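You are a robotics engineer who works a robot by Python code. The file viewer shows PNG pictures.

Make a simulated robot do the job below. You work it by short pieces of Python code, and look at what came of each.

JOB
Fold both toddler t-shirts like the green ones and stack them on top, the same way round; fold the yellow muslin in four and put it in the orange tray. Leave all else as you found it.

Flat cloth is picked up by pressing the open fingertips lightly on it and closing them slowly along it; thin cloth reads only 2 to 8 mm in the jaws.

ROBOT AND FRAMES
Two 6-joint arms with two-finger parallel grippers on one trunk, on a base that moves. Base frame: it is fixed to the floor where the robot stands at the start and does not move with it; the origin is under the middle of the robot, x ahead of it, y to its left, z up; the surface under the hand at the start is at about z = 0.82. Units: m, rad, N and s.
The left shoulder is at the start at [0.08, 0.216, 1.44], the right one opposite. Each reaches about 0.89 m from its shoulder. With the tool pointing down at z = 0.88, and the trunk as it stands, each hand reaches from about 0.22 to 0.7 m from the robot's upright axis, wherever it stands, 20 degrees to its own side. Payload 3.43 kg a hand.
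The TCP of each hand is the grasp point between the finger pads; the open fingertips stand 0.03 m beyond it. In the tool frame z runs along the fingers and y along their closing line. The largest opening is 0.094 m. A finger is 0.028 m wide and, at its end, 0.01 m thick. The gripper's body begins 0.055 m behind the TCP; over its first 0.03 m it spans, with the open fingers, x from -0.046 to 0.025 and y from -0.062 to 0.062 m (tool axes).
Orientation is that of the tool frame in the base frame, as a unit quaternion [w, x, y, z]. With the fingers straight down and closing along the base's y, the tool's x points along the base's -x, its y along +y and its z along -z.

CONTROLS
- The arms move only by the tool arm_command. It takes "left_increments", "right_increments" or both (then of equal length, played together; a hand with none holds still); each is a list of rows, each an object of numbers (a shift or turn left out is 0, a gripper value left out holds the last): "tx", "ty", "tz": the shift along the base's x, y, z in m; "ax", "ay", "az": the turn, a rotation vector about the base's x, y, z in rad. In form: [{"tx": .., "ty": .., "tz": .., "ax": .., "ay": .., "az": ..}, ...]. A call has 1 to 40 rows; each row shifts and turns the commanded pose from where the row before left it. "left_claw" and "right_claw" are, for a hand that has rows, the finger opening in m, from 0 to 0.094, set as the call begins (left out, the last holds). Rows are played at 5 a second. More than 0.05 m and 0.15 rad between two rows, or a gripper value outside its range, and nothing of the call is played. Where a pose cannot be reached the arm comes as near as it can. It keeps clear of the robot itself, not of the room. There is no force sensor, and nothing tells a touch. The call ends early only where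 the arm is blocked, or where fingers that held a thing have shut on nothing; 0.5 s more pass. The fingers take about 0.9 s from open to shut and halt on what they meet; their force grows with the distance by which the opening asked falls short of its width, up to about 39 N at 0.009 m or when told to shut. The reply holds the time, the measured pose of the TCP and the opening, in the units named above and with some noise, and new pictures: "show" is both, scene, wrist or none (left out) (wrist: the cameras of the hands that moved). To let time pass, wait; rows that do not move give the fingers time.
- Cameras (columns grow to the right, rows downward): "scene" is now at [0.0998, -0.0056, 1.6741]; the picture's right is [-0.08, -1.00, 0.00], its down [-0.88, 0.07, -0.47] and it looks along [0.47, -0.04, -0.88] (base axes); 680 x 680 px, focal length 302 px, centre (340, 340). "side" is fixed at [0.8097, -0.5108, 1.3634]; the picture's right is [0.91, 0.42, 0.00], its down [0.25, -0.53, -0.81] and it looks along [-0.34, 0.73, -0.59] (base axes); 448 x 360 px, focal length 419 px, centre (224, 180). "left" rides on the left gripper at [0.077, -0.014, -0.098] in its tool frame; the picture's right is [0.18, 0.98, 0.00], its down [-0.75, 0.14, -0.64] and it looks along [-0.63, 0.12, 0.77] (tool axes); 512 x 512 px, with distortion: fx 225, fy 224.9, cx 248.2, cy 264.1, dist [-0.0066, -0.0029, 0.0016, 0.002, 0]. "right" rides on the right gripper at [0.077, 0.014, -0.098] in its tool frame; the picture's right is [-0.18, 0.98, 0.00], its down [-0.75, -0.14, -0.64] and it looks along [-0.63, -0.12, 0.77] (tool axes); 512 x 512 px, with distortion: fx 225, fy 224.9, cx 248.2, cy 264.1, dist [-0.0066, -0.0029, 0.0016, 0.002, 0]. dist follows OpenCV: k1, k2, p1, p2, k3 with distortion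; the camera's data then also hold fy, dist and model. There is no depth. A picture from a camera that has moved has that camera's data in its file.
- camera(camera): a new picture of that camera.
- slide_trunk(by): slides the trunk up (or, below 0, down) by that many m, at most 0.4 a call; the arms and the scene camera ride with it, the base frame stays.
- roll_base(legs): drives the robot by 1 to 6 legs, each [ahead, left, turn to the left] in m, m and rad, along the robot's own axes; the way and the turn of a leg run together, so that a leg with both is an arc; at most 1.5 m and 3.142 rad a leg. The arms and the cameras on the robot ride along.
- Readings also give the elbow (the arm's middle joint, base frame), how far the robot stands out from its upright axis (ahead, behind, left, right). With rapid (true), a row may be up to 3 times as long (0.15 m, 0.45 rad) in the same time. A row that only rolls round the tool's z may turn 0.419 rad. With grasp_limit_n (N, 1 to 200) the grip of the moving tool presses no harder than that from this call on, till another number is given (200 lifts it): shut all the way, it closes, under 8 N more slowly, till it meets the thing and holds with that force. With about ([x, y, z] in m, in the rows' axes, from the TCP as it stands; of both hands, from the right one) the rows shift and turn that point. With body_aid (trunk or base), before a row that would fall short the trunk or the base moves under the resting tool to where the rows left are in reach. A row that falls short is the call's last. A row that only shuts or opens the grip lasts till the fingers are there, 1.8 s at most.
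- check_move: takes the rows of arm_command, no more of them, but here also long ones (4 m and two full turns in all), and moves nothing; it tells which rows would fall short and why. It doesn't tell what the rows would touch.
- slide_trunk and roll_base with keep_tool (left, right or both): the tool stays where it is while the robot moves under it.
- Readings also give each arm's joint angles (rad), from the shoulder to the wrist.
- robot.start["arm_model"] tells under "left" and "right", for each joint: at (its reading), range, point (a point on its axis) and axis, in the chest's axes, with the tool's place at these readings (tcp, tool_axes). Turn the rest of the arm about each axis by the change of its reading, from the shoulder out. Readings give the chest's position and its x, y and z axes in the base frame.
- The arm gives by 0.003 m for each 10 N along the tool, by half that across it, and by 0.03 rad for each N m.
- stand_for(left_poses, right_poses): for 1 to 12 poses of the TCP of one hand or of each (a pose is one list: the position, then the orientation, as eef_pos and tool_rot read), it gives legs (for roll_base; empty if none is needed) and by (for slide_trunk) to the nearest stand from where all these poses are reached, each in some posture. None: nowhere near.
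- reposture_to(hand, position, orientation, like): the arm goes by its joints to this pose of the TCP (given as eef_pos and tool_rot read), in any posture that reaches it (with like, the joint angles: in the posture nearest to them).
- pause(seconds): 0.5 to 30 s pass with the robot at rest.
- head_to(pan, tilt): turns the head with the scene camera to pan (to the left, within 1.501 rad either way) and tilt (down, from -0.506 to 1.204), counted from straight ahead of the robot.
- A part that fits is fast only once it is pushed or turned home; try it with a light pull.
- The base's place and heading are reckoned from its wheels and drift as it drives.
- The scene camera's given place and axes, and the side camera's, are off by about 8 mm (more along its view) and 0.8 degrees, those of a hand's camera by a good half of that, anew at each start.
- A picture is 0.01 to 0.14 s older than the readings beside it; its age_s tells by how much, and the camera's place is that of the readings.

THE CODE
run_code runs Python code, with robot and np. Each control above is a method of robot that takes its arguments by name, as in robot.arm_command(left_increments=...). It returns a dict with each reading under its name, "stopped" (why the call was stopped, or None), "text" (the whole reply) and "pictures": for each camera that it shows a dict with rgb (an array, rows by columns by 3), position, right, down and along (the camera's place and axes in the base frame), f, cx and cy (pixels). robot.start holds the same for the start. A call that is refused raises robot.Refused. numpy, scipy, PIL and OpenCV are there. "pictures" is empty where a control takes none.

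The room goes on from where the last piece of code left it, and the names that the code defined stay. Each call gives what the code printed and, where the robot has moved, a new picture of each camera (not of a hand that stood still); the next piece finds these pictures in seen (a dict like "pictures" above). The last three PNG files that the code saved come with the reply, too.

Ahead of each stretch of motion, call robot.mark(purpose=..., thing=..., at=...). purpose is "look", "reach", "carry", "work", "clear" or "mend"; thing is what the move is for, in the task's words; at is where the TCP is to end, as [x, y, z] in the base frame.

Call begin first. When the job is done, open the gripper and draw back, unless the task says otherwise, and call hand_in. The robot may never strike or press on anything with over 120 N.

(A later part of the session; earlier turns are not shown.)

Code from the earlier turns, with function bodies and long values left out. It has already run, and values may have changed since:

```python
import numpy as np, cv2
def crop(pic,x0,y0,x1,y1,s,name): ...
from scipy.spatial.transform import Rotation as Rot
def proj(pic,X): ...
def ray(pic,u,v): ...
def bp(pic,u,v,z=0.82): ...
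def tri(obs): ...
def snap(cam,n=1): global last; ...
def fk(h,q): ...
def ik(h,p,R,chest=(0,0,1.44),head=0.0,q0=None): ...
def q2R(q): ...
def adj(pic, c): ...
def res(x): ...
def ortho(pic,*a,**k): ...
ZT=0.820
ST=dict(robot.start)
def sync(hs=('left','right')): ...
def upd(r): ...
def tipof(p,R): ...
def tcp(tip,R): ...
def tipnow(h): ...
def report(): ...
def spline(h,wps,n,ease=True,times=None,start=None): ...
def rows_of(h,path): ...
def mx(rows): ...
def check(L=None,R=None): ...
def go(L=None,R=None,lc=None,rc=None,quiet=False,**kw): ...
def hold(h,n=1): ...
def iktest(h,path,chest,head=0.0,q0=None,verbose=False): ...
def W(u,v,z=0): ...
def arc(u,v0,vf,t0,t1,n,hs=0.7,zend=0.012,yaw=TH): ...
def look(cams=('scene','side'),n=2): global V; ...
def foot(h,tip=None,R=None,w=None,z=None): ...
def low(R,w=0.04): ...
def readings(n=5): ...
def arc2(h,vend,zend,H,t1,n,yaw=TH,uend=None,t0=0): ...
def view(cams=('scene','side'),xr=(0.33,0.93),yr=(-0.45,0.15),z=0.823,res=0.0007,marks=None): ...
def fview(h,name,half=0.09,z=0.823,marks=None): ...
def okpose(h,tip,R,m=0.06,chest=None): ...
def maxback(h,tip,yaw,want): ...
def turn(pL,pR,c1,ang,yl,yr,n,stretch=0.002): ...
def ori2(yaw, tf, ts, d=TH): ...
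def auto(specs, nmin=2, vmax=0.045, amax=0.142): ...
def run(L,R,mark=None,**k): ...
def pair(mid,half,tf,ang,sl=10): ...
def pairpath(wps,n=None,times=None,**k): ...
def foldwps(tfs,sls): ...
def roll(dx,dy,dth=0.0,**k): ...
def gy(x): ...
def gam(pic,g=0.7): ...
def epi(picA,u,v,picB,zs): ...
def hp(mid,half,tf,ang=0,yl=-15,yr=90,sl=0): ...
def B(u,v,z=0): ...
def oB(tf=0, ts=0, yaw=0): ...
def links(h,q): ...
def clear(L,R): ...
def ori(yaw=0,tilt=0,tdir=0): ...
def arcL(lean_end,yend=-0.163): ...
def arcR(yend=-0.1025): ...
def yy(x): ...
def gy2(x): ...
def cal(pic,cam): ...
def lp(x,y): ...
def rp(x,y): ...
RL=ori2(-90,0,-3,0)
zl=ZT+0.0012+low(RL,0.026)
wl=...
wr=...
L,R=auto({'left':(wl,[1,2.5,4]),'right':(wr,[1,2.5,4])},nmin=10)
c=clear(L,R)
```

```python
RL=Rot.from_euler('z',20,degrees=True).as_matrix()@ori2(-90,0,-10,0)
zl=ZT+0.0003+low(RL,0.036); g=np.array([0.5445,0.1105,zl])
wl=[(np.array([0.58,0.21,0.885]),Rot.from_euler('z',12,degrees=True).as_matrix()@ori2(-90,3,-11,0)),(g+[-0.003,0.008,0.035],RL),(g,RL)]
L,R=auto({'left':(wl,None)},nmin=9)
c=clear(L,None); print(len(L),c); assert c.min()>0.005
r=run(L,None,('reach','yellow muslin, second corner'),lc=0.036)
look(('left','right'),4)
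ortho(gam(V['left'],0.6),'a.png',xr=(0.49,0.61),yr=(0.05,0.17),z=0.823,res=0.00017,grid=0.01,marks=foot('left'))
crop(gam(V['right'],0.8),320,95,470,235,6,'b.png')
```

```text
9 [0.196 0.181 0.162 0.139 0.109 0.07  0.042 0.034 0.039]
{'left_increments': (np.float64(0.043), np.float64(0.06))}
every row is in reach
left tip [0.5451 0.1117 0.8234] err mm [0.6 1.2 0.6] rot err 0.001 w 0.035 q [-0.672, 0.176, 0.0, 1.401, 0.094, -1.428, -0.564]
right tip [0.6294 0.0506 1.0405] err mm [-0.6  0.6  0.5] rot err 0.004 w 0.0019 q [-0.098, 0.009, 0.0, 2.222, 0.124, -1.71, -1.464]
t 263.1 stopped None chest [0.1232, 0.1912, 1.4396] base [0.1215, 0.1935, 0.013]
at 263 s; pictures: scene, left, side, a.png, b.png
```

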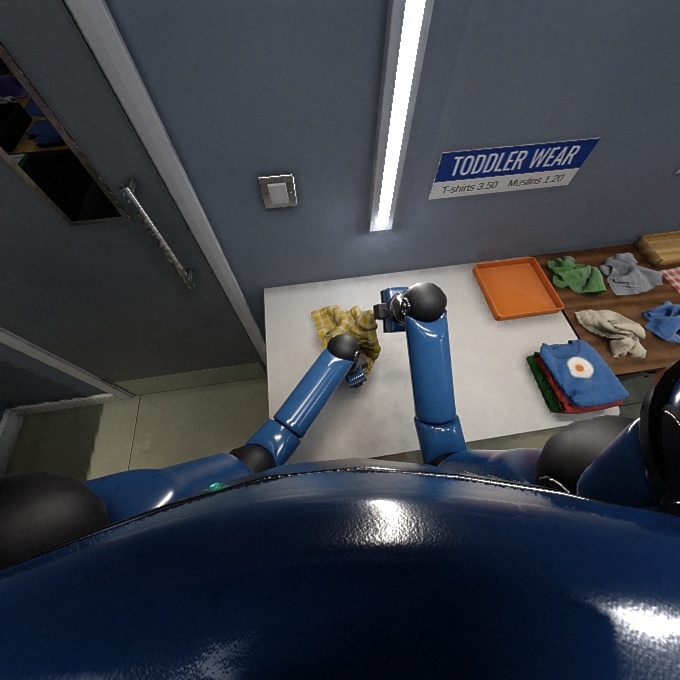

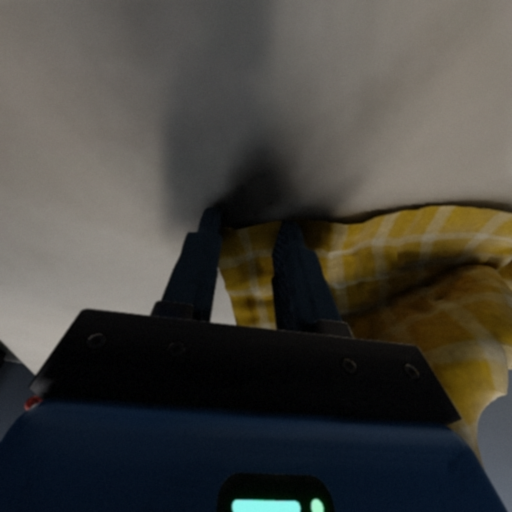

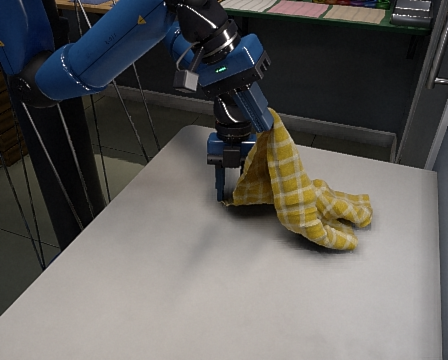

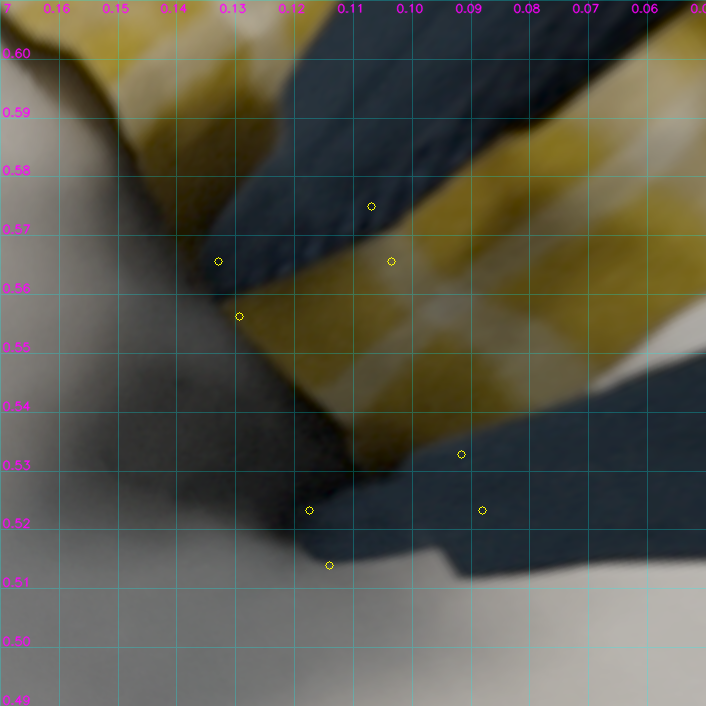

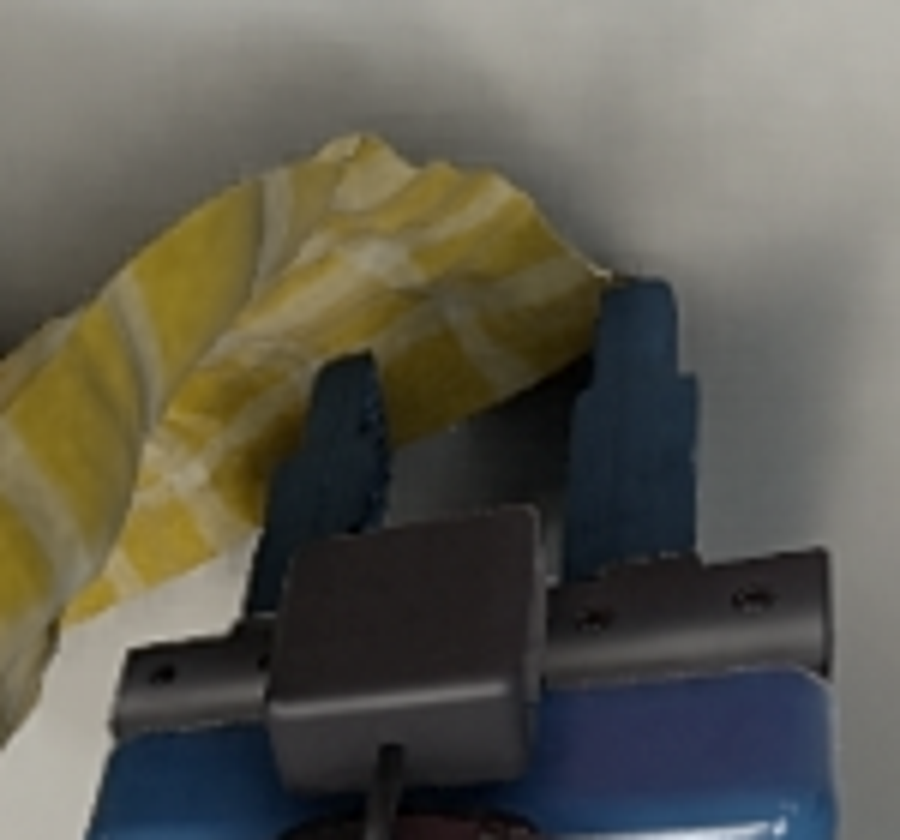

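```python
d=np.array([np.cos(np.radians(20)),np.sin(np.radians(20)),0])
L=spline('left',[(g+0.008*d,RL)],5,ease=False)
r=run(L,None,None,lc=0.0)
look(('left','right'),4)
crop(gam(V['left'],0.6),170,150,370,330,4.5,'a.png')
crop(gam(V['right'],0.8),320,95,470,235,6,'b.png')
```

```text
{'left_increments': (np.float64(0.002), np.float64(0.0))}
every row is in reach
left tip [0.5525 0.1136 0.8233] err mm [0.3 0.4 0.5] rot err 0.007 w 0.0 q [-0.66, 0.188, 0.0, 1.388, 0.091, -1.422, -0.574]
right tip [0.6293 0.0505 1.0403] err mm [-0.7  0.5  0.4] rot err 0.005 w 0.0019 q [-0.098, 0.009, 0.0, 2.222, 0.124, -1.71, -1.464]
t 264.5 stopped None chest [0.1232, 0.1911, 1.4395] base [0.1214, 0.1934, 0.013]
at 265 s; pictures: scene, left, side, a.png, b.png
```

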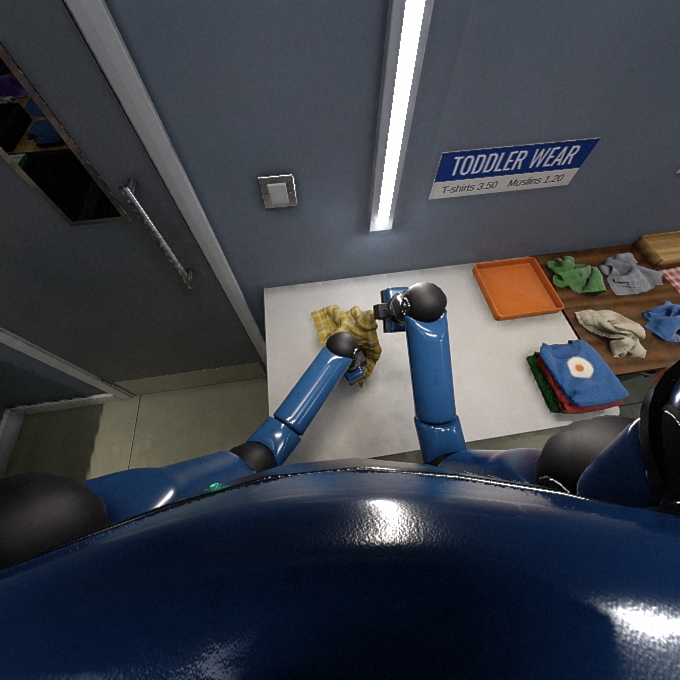

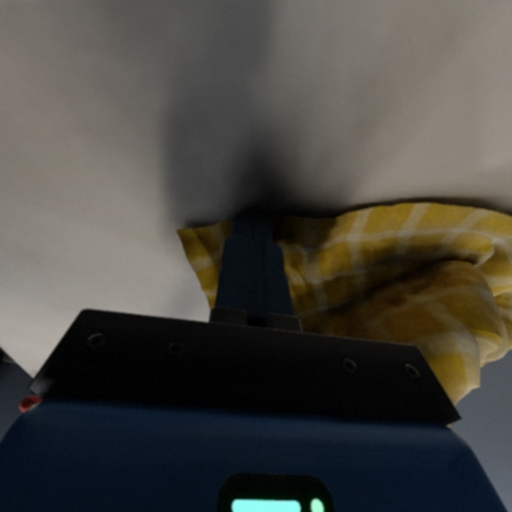

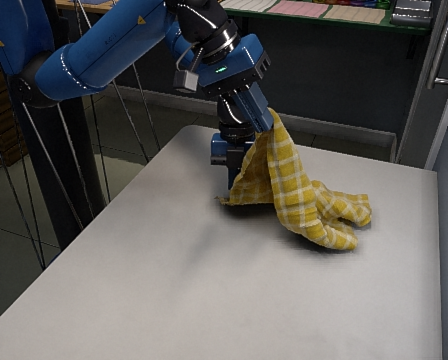

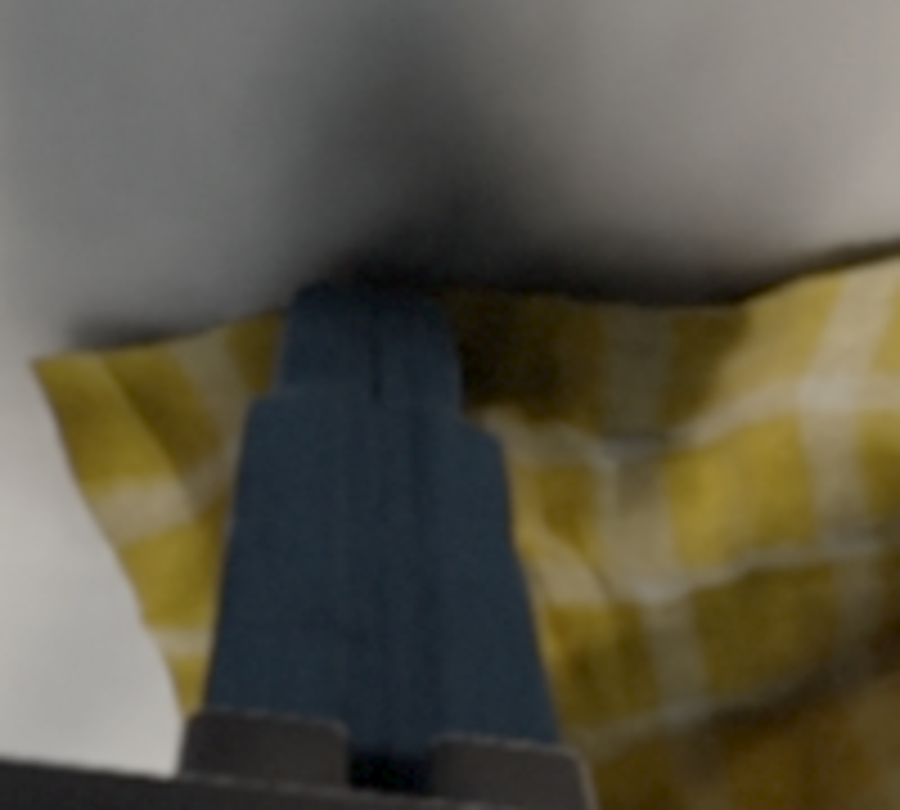

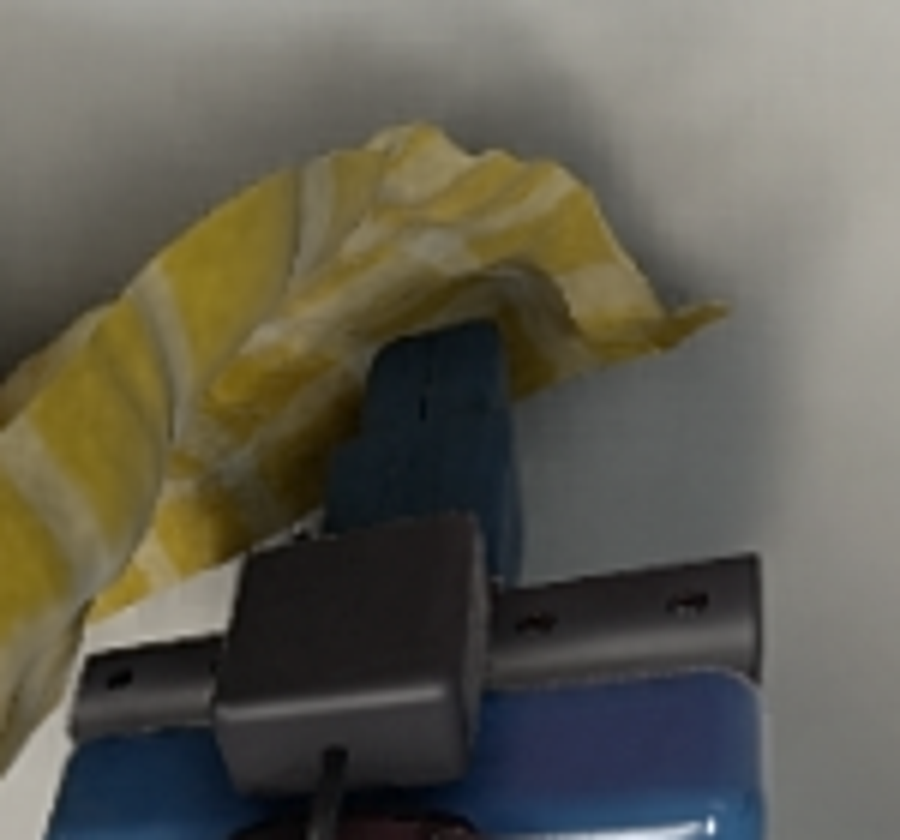

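```python
look(('left','right','side','scene'),4)
print(tri([(V['right'],320+728/6,95+312/6),(V['left'],170+35/4.5,150+362/4.5)]))
print('near edge',tri([(V['right'],320+570/6,95+175/6),(V['left'],170+182/4.5,150+715/4.5)]))
ortho(gam(V['left'],0.6),'a.png',xr=(0.49,0.61),yr=(0.05,0.17),z=0.825,res=0.00017,grid=0.01,marks=foot('left'))
ortho(gam(V['right'],0.7),'b.png',xr=(0.49,0.61),yr=(0.05,0.17),z=0.825,res=0.00017,grid=0.01,marks=foot('left'))
```

```text
(array([0.51317276, 0.09565364, 0.82615214]), [0.0010979409221765514, 0.0010979409221766804])
near edge (array([0.54969851, 0.06325121, 0.85537291]), [0.0027715963178773797, 0.0027715963178773528])
at 265 s; pictures: a.png, b.png
```

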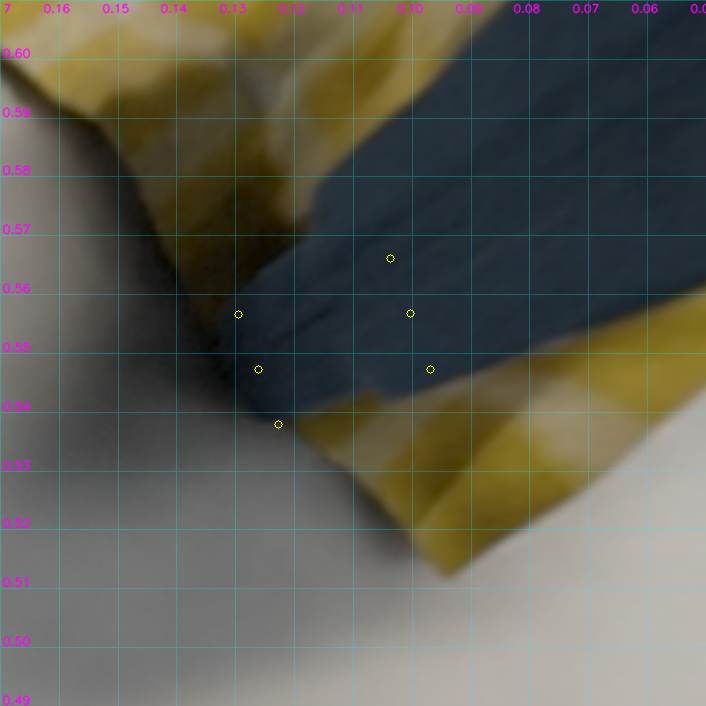

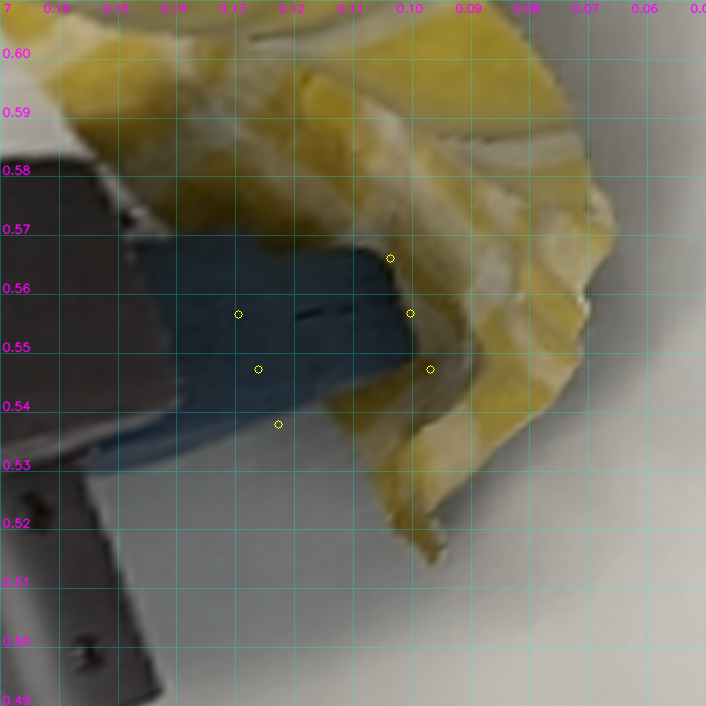

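```python
RL=ori(-75,0,0)
g=np.array([0.542,0.102,ZT-0.001])
wl=[(np.array([0.551,0.113,0.84]),Rot.from_euler('z',19,degrees=True).as_matrix()@ori2(-90,0,-8,0)),(np.array([0.545,0.106,0.845]),Rot.from_euler('z',16,degrees=True).as_matrix()@ori2(-90,0,-2,0)),(g+[0,0,0.014],RL),(g,RL)]
wr=[(tipnow('right'),ori2(90,29,23,0)),(tipnow('right'),ori2(90,29,25,0))]
L=spline('left',wl,9,times=[1.2,2.6,3.6,5]); R=spline('right',wr,9,times=[2.6,5])
c=clear(L,R); print(len(L),c); assert c.min()>0.005
r=run(L,R,('mend','yellow muslin, second corner'),lc=0.032)
look(('left','right'),4)
ortho(gam(V['left'],0.6),'a.png',xr=(0.49,0.61),yr=(0.05,0.17),z=0.822,res=0.00017,grid=0.01,marks=foot('left'))
ortho(gam(V['right'],0.7),'b.png',xr=(0.49,0.61),yr=(0.05,0.17),z=0.822,res=0.00017,grid=0.01,marks=foot('left'))
```

```text
9 [0.038 0.037 0.033 0.023 0.014 0.01  0.012 0.015 0.017]
{'left_increments': (np.float64(0.01), np.float64(0.056)), 'right_increments': (np.float64(0.002), np.float64(0.059))}
every row is in reach
left tip [0.5425 0.1028 0.821 ] err mm [0.5 0.9 2. ] rot err 0.003 w 0.0319 q [-0.737, 0.297, 0.0, 1.239, 0.002, -1.536, -0.579]
right tip [0.6303 0.0503 1.0403] err mm [0.2 0.4 0.3] rot err 0.004 w 0.0019 q [0.086, 0.009, 0.0, 2.164, 0.473, -1.684, -1.588]
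t 267.5 stopped None chest [0.1228, 0.1913, 1.4395] base [0.1214, 0.1935, 0.013]
at 267 s; pictures: scene, right, left, side, a.png, b.png
```

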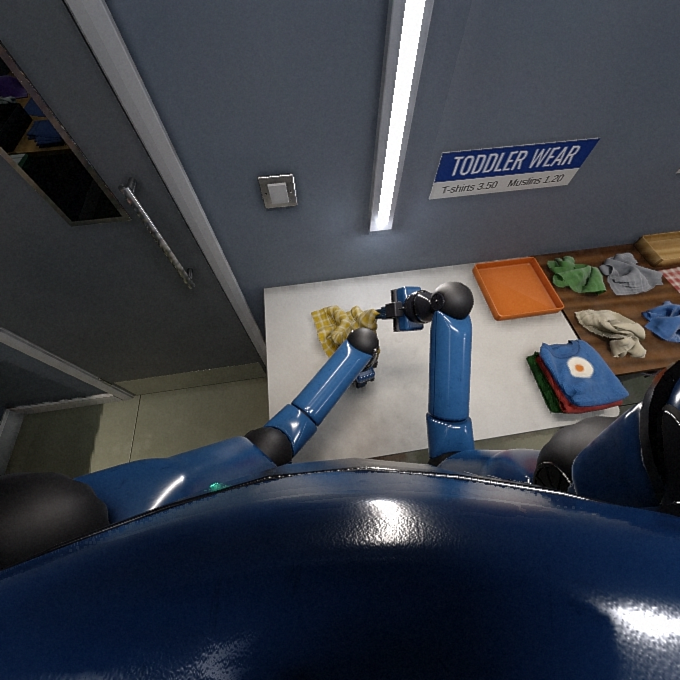

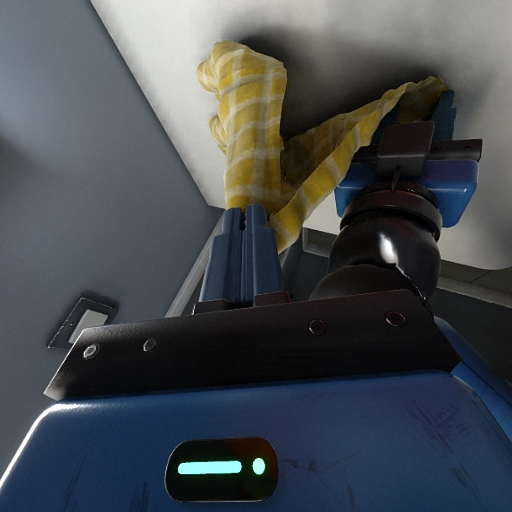

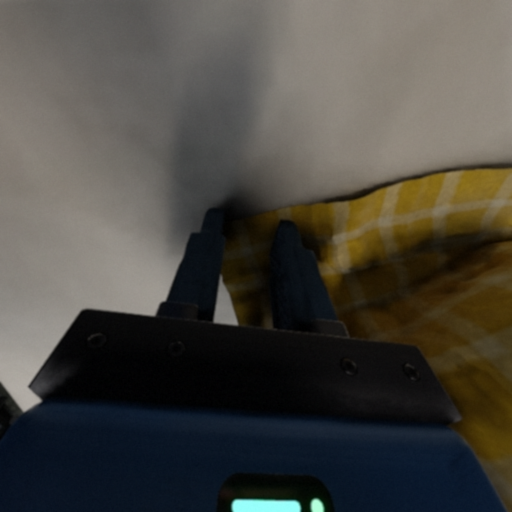

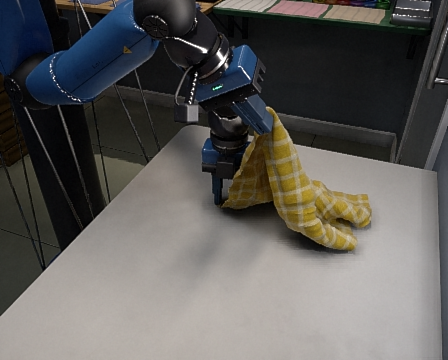

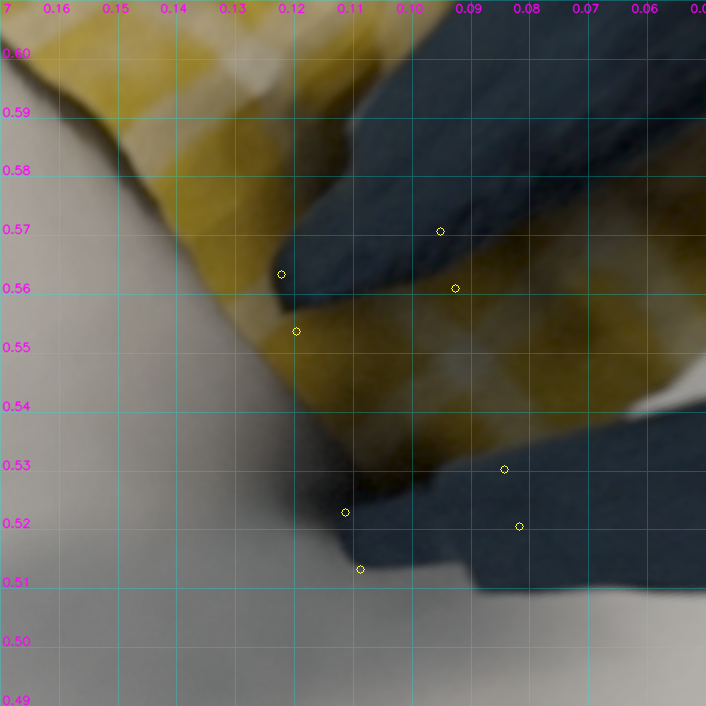

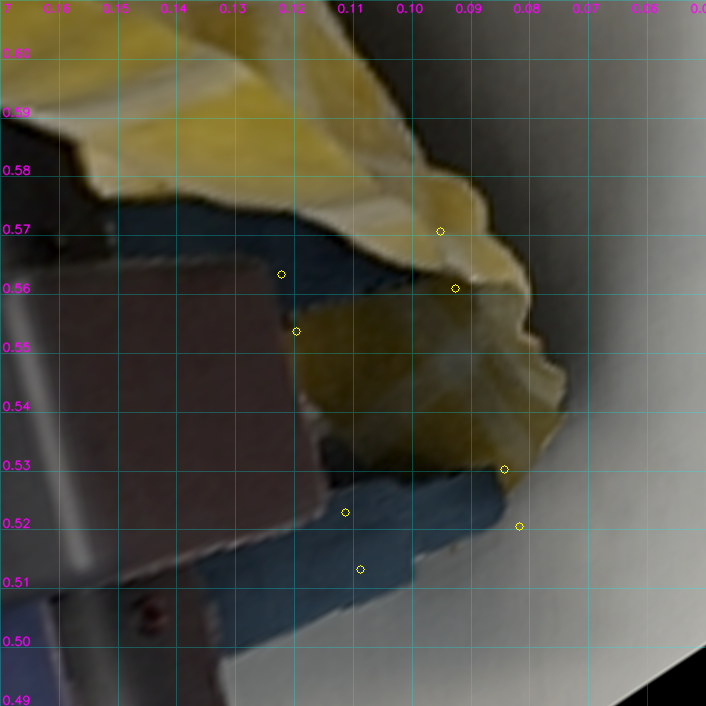

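```python
d=np.array([np.cos(np.radians(15)),np.sin(np.radians(15)),0])
L=spline('left',[(g+0.004*d,RL)],5,ease=False)
r=run(L,None,None,lc=0.0)
look(('left','right'),4)
crop(gam(V['left'],0.6),170,150,370,330,4.5,'a.png')
crop(gam(V['right'],0.8),350,45,490,165,6,'b.png')
```

```text
{'left_increments': (np.float64(0.001), np.float64(0.0))}
every row is in reach
left tip [0.5459 0.1031 0.8212] err mm [0.1 0.3 2.2] rot err 0.006 w 0.0015 q [-0.73, 0.302, 0.0, 1.232, 0.007, -1.532, -0.59]
right tip [0.6303 0.0502 1.0403] err mm [0.2 0.3 0.3] rot err 0.004 w 0.0019 q [0.086, 0.009, 0.0, 2.164, 0.473, -1.684, -1.588]
t 269.8 stopped None chest [0.1227, 0.1912, 1.4395] base [0.1214, 0.1935, 0.013]
at 270 s; pictures: scene, left, side, a.png, b.png
```

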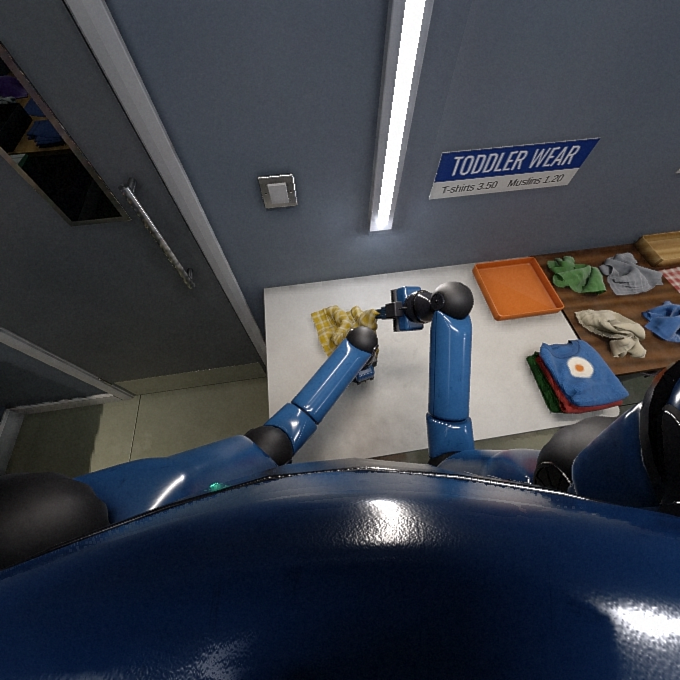

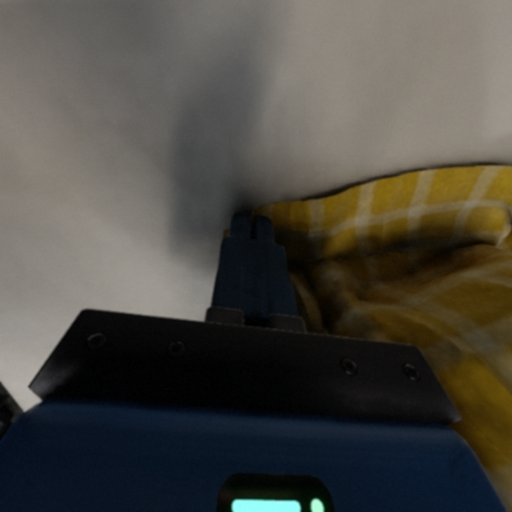

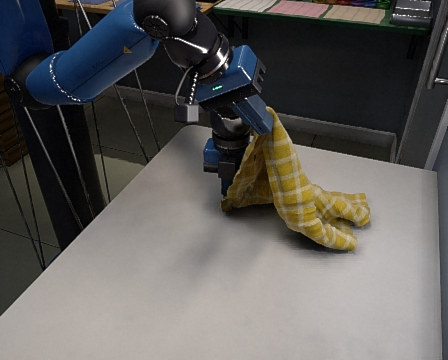

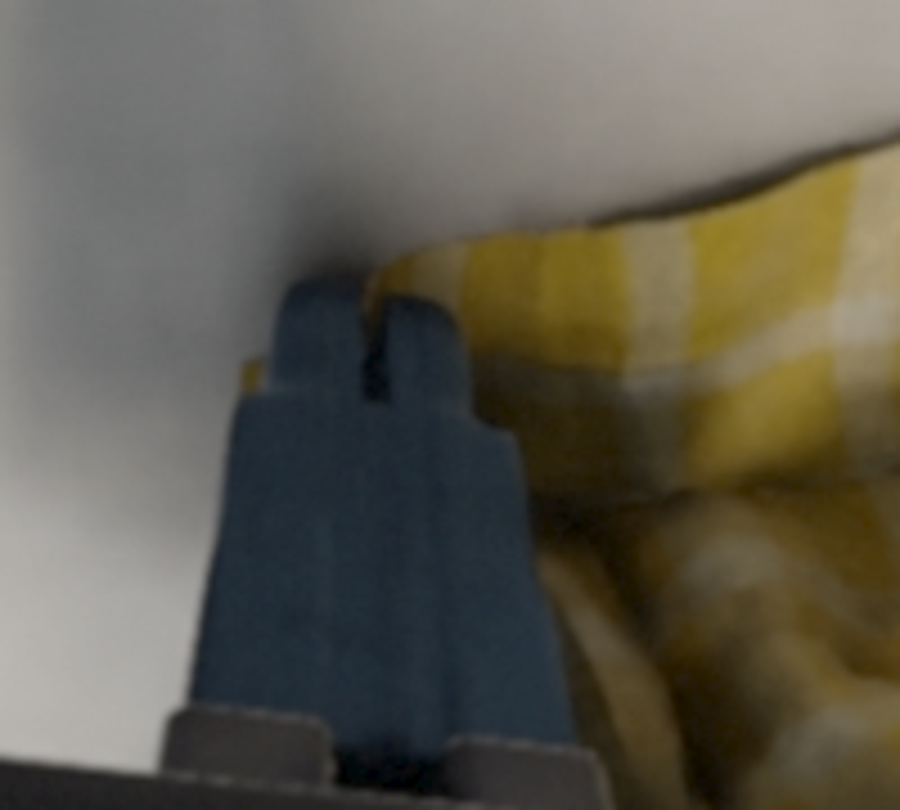

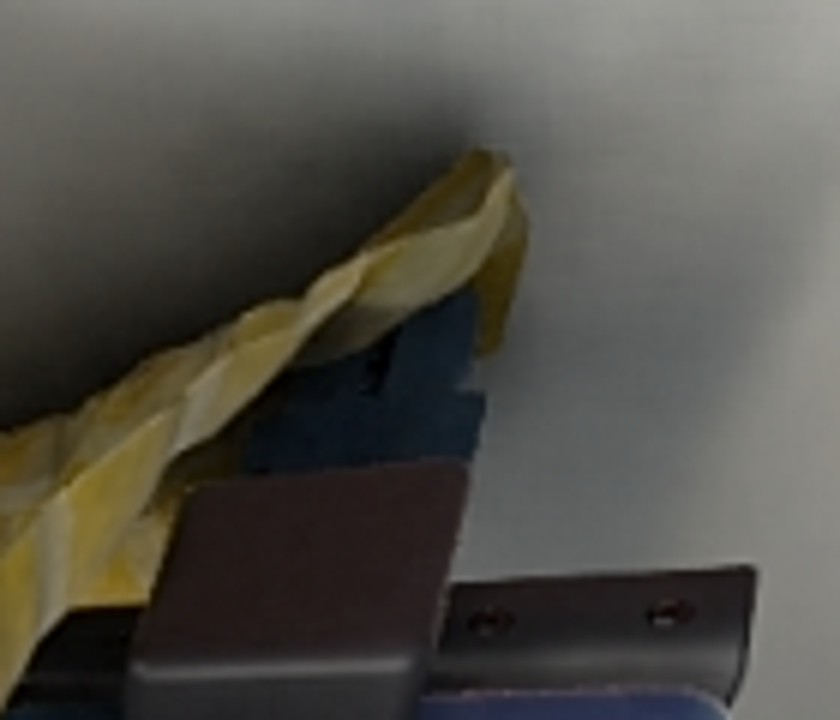

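```python
ch=ST['chest position']; hd=ST['robot x, y, heading'][2]
def tst(mid,half,tf,ang,sl=10):
    a,b=pair(mid,half,tf,ang,sl); o=[]
    for h,p in (('left',a),('right',b)):
        q,e=ik(h,tcp(*p),p[1],ch,hd,ST[h+'_joint angles']); o.append((round(e,4),q[[3,4,5,6]].round(2).tolist()))
    return o
for ang in (0,25):
    F=np.array([0.68,0.12]); d=np.array([np.cos(np.radians(ang)),np.sin(np.radians(ang))])
    for s,z,tfs in [(0.03,1.19,(40,50,60)),(-0.17,0.98,(10,20)),(-0.1,0.93,(0,10)),(-0.025,0.835,(-20,-10,0))]:
        for tf in tfs: print(ang,s,z,tf,tst(np.r_[F+s*d,z],0.14,tf,ang))
```

```text
0 0.03 1.19 40 [(np.float64(0.0), [2.17, -0.01, -1.86, -1.36]), (np.float64(0.0), [2.24, 0.26, -1.91, -1.57])]
0 0.03 1.19 50 [(np.float64(0.0), [2.24, -0.07, -1.64, -1.38]), (np.float64(0.0), [2.31, 0.26, -1.69, -1.61])]
0 0.03 1.19 60 [(np.float64(0.0), [2.28, -0.12, -1.39, -1.38]), (np.float64(0.0), [2.34, 0.28, -1.43, -1.68])]
0 -0.17 0.98 10 [(np.float64(0.0), [2.22, 0.1, -1.89, -1.17]), (np.float64(0.0), [2.28, 0.21, -1.95, -1.63])]
0 -0.17 0.98 20 [(np.float64(0.0), [2.29, 0.02, -1.68, -1.16]), (np.float64(0.0), [2.35, 0.23, -1.73, -1.69])]
0 -0.1 0.93 0 [(np.float64(0.0), [1.79, 0.18, -1.87, -1.24]), (np.float64(0.0), [1.86, 0.19, -1.95, -1.6])]
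0 -0.1 0.93 10 [(np.float64(0.0), [1.91, 0.12, -1.72, -1.25]), (np.float64(0.0), [1.97, 0.2, -1.79, -1.64])]
0 -0.025 0.835 -20 [(np.float64(0.0), [0.64, 0.24, -1.6, -1.37]), (np.float64(0.0), [0.79, 0.15, -1.72, -1.62])]
0 -0.025 0.835 -10 [(np.float64(0.0), [1.01, 0.21, -1.6, -1.35]), (np.float64(0.0), [1.1, 0.16, -1.69, -1.63])]
0 -0.025 0.835 0 [(np.float64(0.0), [1.23, 0.17, -1.52, -1.35]), (np.float64(0.0), [1.31, 0.17, -1.59, -1.65])]
25 0.03 1.19 40 [(np.float64(0.0), [2.29, -0.48, -1.99, -1.01]), (np.float64(0.0), [1.91, 0.55, -1.88, -1.9])]
25 0.03 1.19 50 [(np.float64(0.0), [2.31, -0.62, -1.8, -1.0]), (np.float64(0.0), [1.98, 0.63, -1.71, -1.96])]
25 0.03 1.19 60 [(np.float64(0.0), [2.31, -0.75, -1.6, -0.94]), (np.float64(0.0), [2.01, 0.73, -1.51, -2.05])]
25 -0.17 0.98 10 [(np.float64(0.0), [2.19, -0.11, -1.89, -0.41]), (np.float64(0.0086), [1.97, 0.28, -2.01, -2.19])]
25 -0.17 0.98 20 [(np.float64(0.0), [2.19, -0.3, -1.81, -0.37]), (np.float64(0.0), [2.02, 0.4, -1.92, -2.24])]
25 -0.1 0.93 0 [(np.float64(0.0), [1.92, 0.11, -1.81, -0.61]), (np.float64(0.0), [1.53, 0.16, -1.95, -2.09])]
25 -0.1 0.93 10 [(np.float64(0.0), [1.98, -0.06, -1.71, -0.58]), (np.float64(0.0), [1.66, 0.25, -1.84, -2.14])]
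25 -0.025 0.835 -20 [(np.float64(0.0), [1.19, 0.35, -1.68, -0.87]), (np.float64(0.0215), [0.22, 0.02, -1.42, -1.98])]
25 -0.025 0.835 -10 [(np.float64(0.0), [1.37, 0.25, -1.6, -0.84]), (np.float64(0.0), [0.45, 0.08, -1.46, -2.03])]
25 -0.025 0.835 0 [(np.float64(0.0), [1.49, 0.12, -1.5, -0.8]), (np.float64(0.0), [0.87, 0.15, -1.51, -2.08])]
at 270 s; pictures: none, as the robot has not moved
```

```python
for ang,F in ((20,(0.68,0.10)),(30,(0.66,0.11)),(30,(0.66,0.06)),(40,(0.65,0.10))):
    F=np.array(F); a=np.radians(ang); d=np.array([np.cos(a),np.sin(a)]); b=np.array([-d[1],d[0]])
    m=np.r_[F-0.084*d+0.145*b,0.822]
    pl,pr=pair(m,0.06,0,ang-90,4)
    print(ang,F,m.round(3),tst(m,0.06,0,ang-90,4),clear([pl],[pr]))
    for s,z,tf in [(0.03,1.19,48),(-0.17,0.98,22),(-0.1,0.93,8),(-0.025,0.835,-8)]:
        print('   ',s,z,tf,tst(np.r_[F+s*d,z],0.14,tf,ang))
```

```text
20 [0.68 0.1 ] [0.551 0.208 0.822] [(np.float64(0.0), [1.24, 0.05, -1.59, -2.4]), (np.float64(0.0), [1.66, -0.02, -1.56, 0.29])] [0.006]
    0.03 1.19 48 [(np.float64(0.0), [2.28, -0.52, -1.8, -1.04]), (np.float64(0.0), [2.02, 0.59, -1.75, -1.91])]
    -0.17 0.98 22 [(np.float64(0.0), [2.2, -0.31, -1.76, -0.46]), (np.float64(0.0), [2.09, 0.41, -1.88, -2.22])]
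    -0.1 0.93 8 [(np.float64(0.0), [1.94, -0.0, -1.72, -0.68]), (np.float64(0.0), [1.69, 0.23, -1.87, -2.08])]
    -0.025 0.835 -8 [(np.float64(0.0), [1.32, 0.22, -1.58, -0.9]), (np.float64(0.0), [0.73, 0.1, -1.55, -2.0])]
30 [0.66 0.11] [0.515 0.194 0.822] [(np.float64(0.0), [1.4, 0.06, -1.62, -2.18]), (np.float64(0.0), [1.77, -0.01, -1.56, 0.11])] [0.028]
    0.03 1.19 48 [(np.float64(0.0), [2.33, -0.74, -1.91, -0.91]), (np.float64(0.0), [1.96, 0.69, -1.79, -2.01])]
    -0.17 0.98 22 [(np.float64(0.0), [2.14, -0.4, -1.87, -0.17]), (np.float64(0.0), [1.99, 0.45, -1.94, -2.38])]
    -0.1 0.93 8 [(np.float64(0.0), [2.0, -0.07, -1.74, -0.4]), (np.float64(0.0), [1.63, 0.23, -1.88, -2.24])]
    -0.025 0.835 -8 [(np.float64(0.0), [1.5, 0.22, -1.58, -0.68]), (np.float64(0.0), [0.66, 0.07, -1.53, -2.13])]
30 [0.66 0.06] [0.515 0.144 0.822] [(np.float64(0.0), [1.3, 0.06, -1.59, -2.08]), (np.float64(0.0), [1.84, 0.0, -1.55, -0.04])] [0.036]
    0.03 1.19 48 [(np.float64(0.0), [2.21, -0.8, -1.92, -0.84]), (np.float64(0.0), [1.9, 0.76, -1.82, -2.09])]
    -0.17 0.98 22 [(np.float64(0.0), [2.01, -0.41, -1.88, -0.11]), (np.float64(0.0), [1.92, 0.46, -1.98, -2.49])]
    -0.1 0.93 8 [(np.float64(0.0), [1.9, -0.09, -1.73, -0.29]), (np.float64(0.0), [1.58, 0.23, -1.89, -2.35])]
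    -0.025 0.835 -8 [(np.float64(0.0), [1.43, 0.21, -1.54, -0.57]), (np.float64(0.0), [0.61, 0.06, -1.52, -2.22])]
40 [0.65 0.1 ] [0.492 0.157 0.822] [(np.float64(0.0), [1.46, 0.07, -1.62, -1.92]), (np.float64(0.0), [1.87, 0.01, -1.55, -0.18])] [0.047]
    0.03 1.19 48 [(np.float64(0.0041), [2.27, -0.95, -2.01, -0.76]), (np.float64(0.0), [1.83, 0.8, -1.83, -2.15])]
    -0.17 0.98 22 [(np.float64(0.0), [1.98, -0.45, -1.95, 0.08]), (np.float64(0.0), [1.83, 0.46, -1.99, -2.57])]
    -0.1 0.93 8 [(np.float64(0.0), [1.95, -0.13, -1.76, -0.09]), (np.float64(0.0), [1.5, 0.23, -1.89, -2.43])]
    -0.025 0.835 -8 [(np.float64(0.0), [1.58, 0.2, -1.53, -0.41]), (np.float64(0.0), [0.44, 0.04, -1.44, -2.28])]
at 270 s; pictures: none, as the robot has not moved
```

```python
AN=30; a=np.radians(AN); dm=np.array([np.cos(a),np.sin(a),0]); bm=np.array([-np.sin(a),np.cos(a),0]); F0=np.array([0.66,0.10,0])
def MP(s,z,t=0): return F0+s*dm+t*bm+[0,0,z]
hl,hr=pair(MP(0.04,1.185),0.126,50,AN)
wl=[(np.array([0.545,0.125,0.87]),ori2(-72,5,-4,18)),(np.array([0.555,0.185,0.98]),ori2(-68,19,-8,22)),(np.array([0.595,0.22,1.10]),ori2(-63,37,-10,27)),hl]
wr=[(np.array([0.645,0.035,1.055]),ori2(94,31,23,4)),(np.array([0.68,0.015,1.095]),ori2(102,37,18,12)),(np.array([0.725,0.01,1.15]),ori2(112,44,13,22)),hr]
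tt=[1,2.4,3.9,5.2]
L,R=auto({'left':(wl,tt),'right':(wr,tt)},nmin=15)
c=clear(L,R); print(len(L),c, np.round([np.linalg.norm(l[0]-r_[0]) for l,r_ in zip(L,R)],3)); assert c.min()>0.005
r=run(L,R,('work','yellow muslin, spread it'))
look(('scene','side','left','right'),2)
crop(gam(V['side'],0.9),170,0,448,280,3.4,'a.png')
crop(V['scene'],260,220,460,400,4.5,'b.png')
```

```text
15 [0.023 0.034 0.049 0.07  0.099 0.135 0.157 0.165 0.171 0.176 0.173 0.171
 0.169 0.168 0.166] [0.239 0.235 0.231 0.228 0.228 0.233 0.24  0.245 0.249 0.251 0.252 0.253
 0.253 0.253 0.252]
{'left_increments': (np.float64(0.039), np.float64(0.093)), 'right_increments': (np.float64(0.021), np.float64(0.053))}
every row is in reach
left tip [0.6323 0.2295 1.1845] err mm [ 0.7  0.4 -0.6] rot err 0.004 w 0.0015 q [-0.744, 0.257, 0.0, 2.253, -0.764, -1.85, -0.874]
right tip [0.7589 0.0107 1.1846] err mm [ 1.4 -0.2 -0.3] rot err 0.006 w 0.0019 q [0.216, 0.438, 0.0, 1.957, 0.693, -1.738, -2.026]
t 273.2 stopped None chest [0.1239, 0.1908, 1.4395] base [0.1214, 0.1934, 0.013]
at 273 s; pictures: scene, right, left, side, a.png, b.png
```

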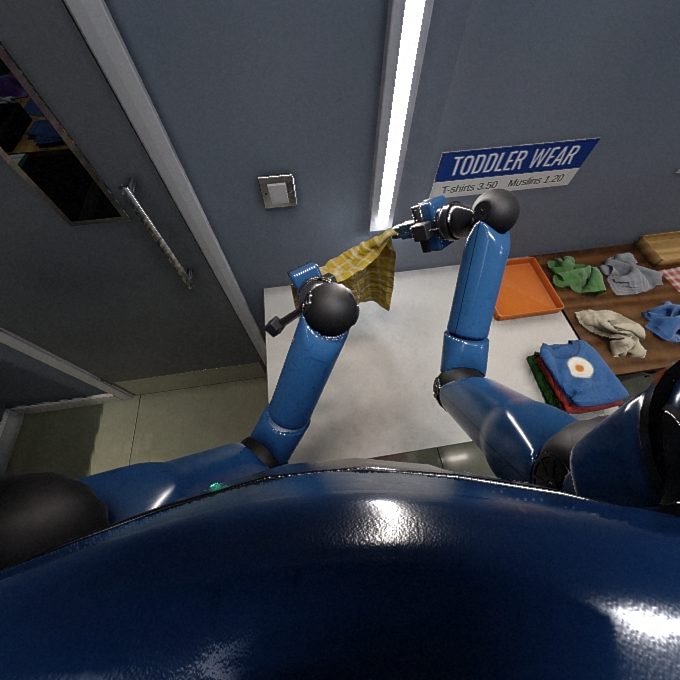

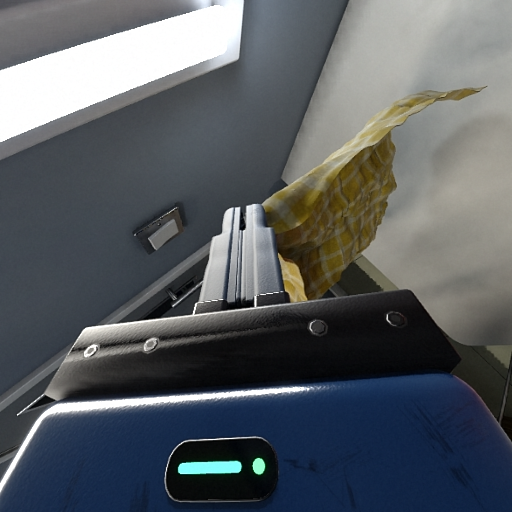

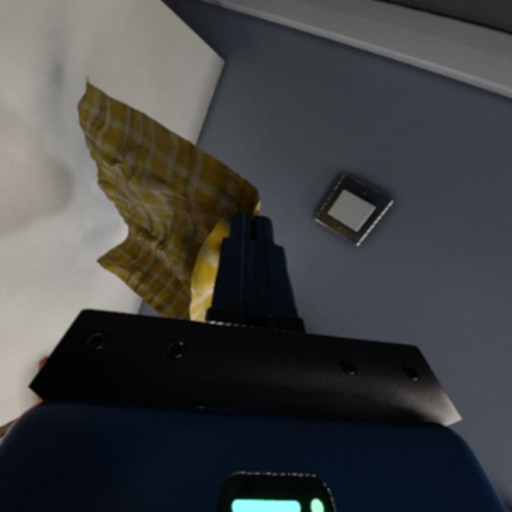

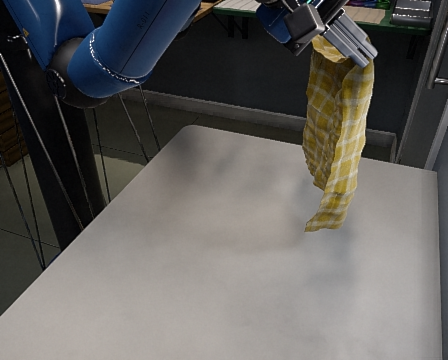

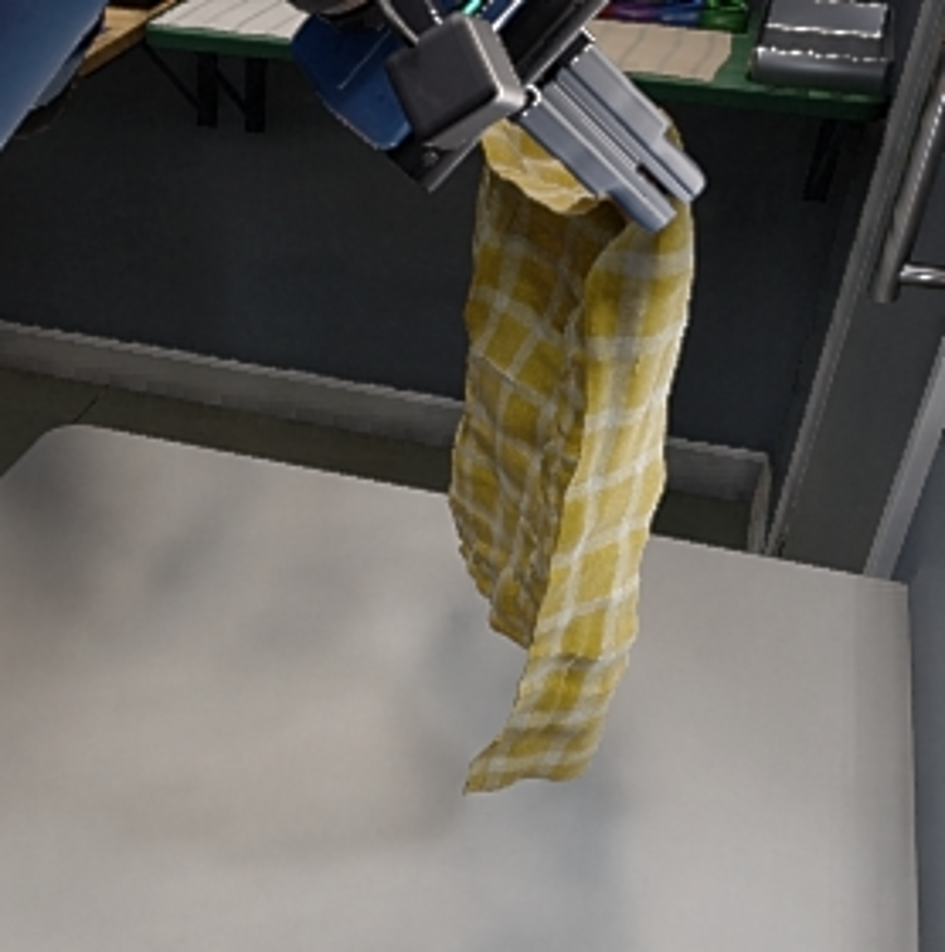

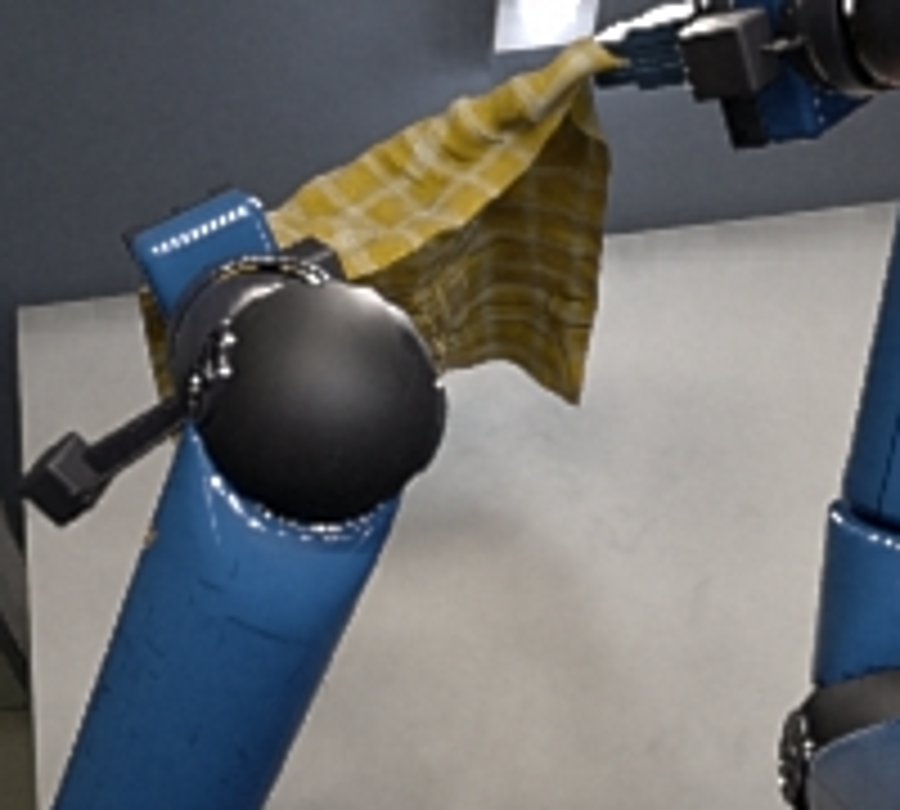

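```python
BR,e=tri([(V['right'],487,87),(V['left'],97,260),(V['side'],306.5,233),(V['scene'],388.3,309.6)]); print(BR,e)
for uv in [(87,79),(87,84)]:
    for z in (0.86,0.87,0.88,0.89):
        X=bp(V['left'],*uv,z); print(X.round(3),proj(V['side'],X)[0].round(1),proj(V['right'],X)[0].round(1),proj(V['scene'],X)[0].round(1))
def sc(X): X=np.array(X)-F0; return np.round([X@dm,X@bm,X[2]],3)
print(sc(BR))
crop(gam(V['left'],0.65),65,65,285,335,3.7,'a.png')
crop(gam(V['right'],0.7),250,70,500,320,3.7,'b.png')
```

```text
[ 0.72722481 -0.00787572  0.9051993 ] [0.00314746501875356, 0.0011164345864694116, 0.0020567195525011423, 0.0028545804743700335]
[0.676 0.255 0.86 ] [314.4 162.8] [368.8 222.8] [304.9 338. ]
[0.672 0.255 0.87 ] [312.9 158.2] [367.6 227. ] [304.5 337.7]
[0.667 0.255 0.88 ] [311.5 153.7] [366.4 231.4] [304.1 337.5]
[0.663 0.256 0.89 ] [310.  149.1] [365.2 235.7] [303.7 337.2]
[0.678 0.249 0.86 ] [314.2 164.2] [370.1 221.1] [306.6 337.5]
[0.673 0.25  0.87 ] [312.8 159.6] [368.9 225.5] [306.2 337.3]
[0.668 0.25  0.88 ] [311.3 155. ] [367.7 229.9] [305.7 337. ]
[0.664 0.251 0.89 ] [309.8 150.3] [366.4 234.4] [305.3 336.8]
[ 0.004 -0.127  0.905]
at 273 s; pictures: a.png, b.png
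```

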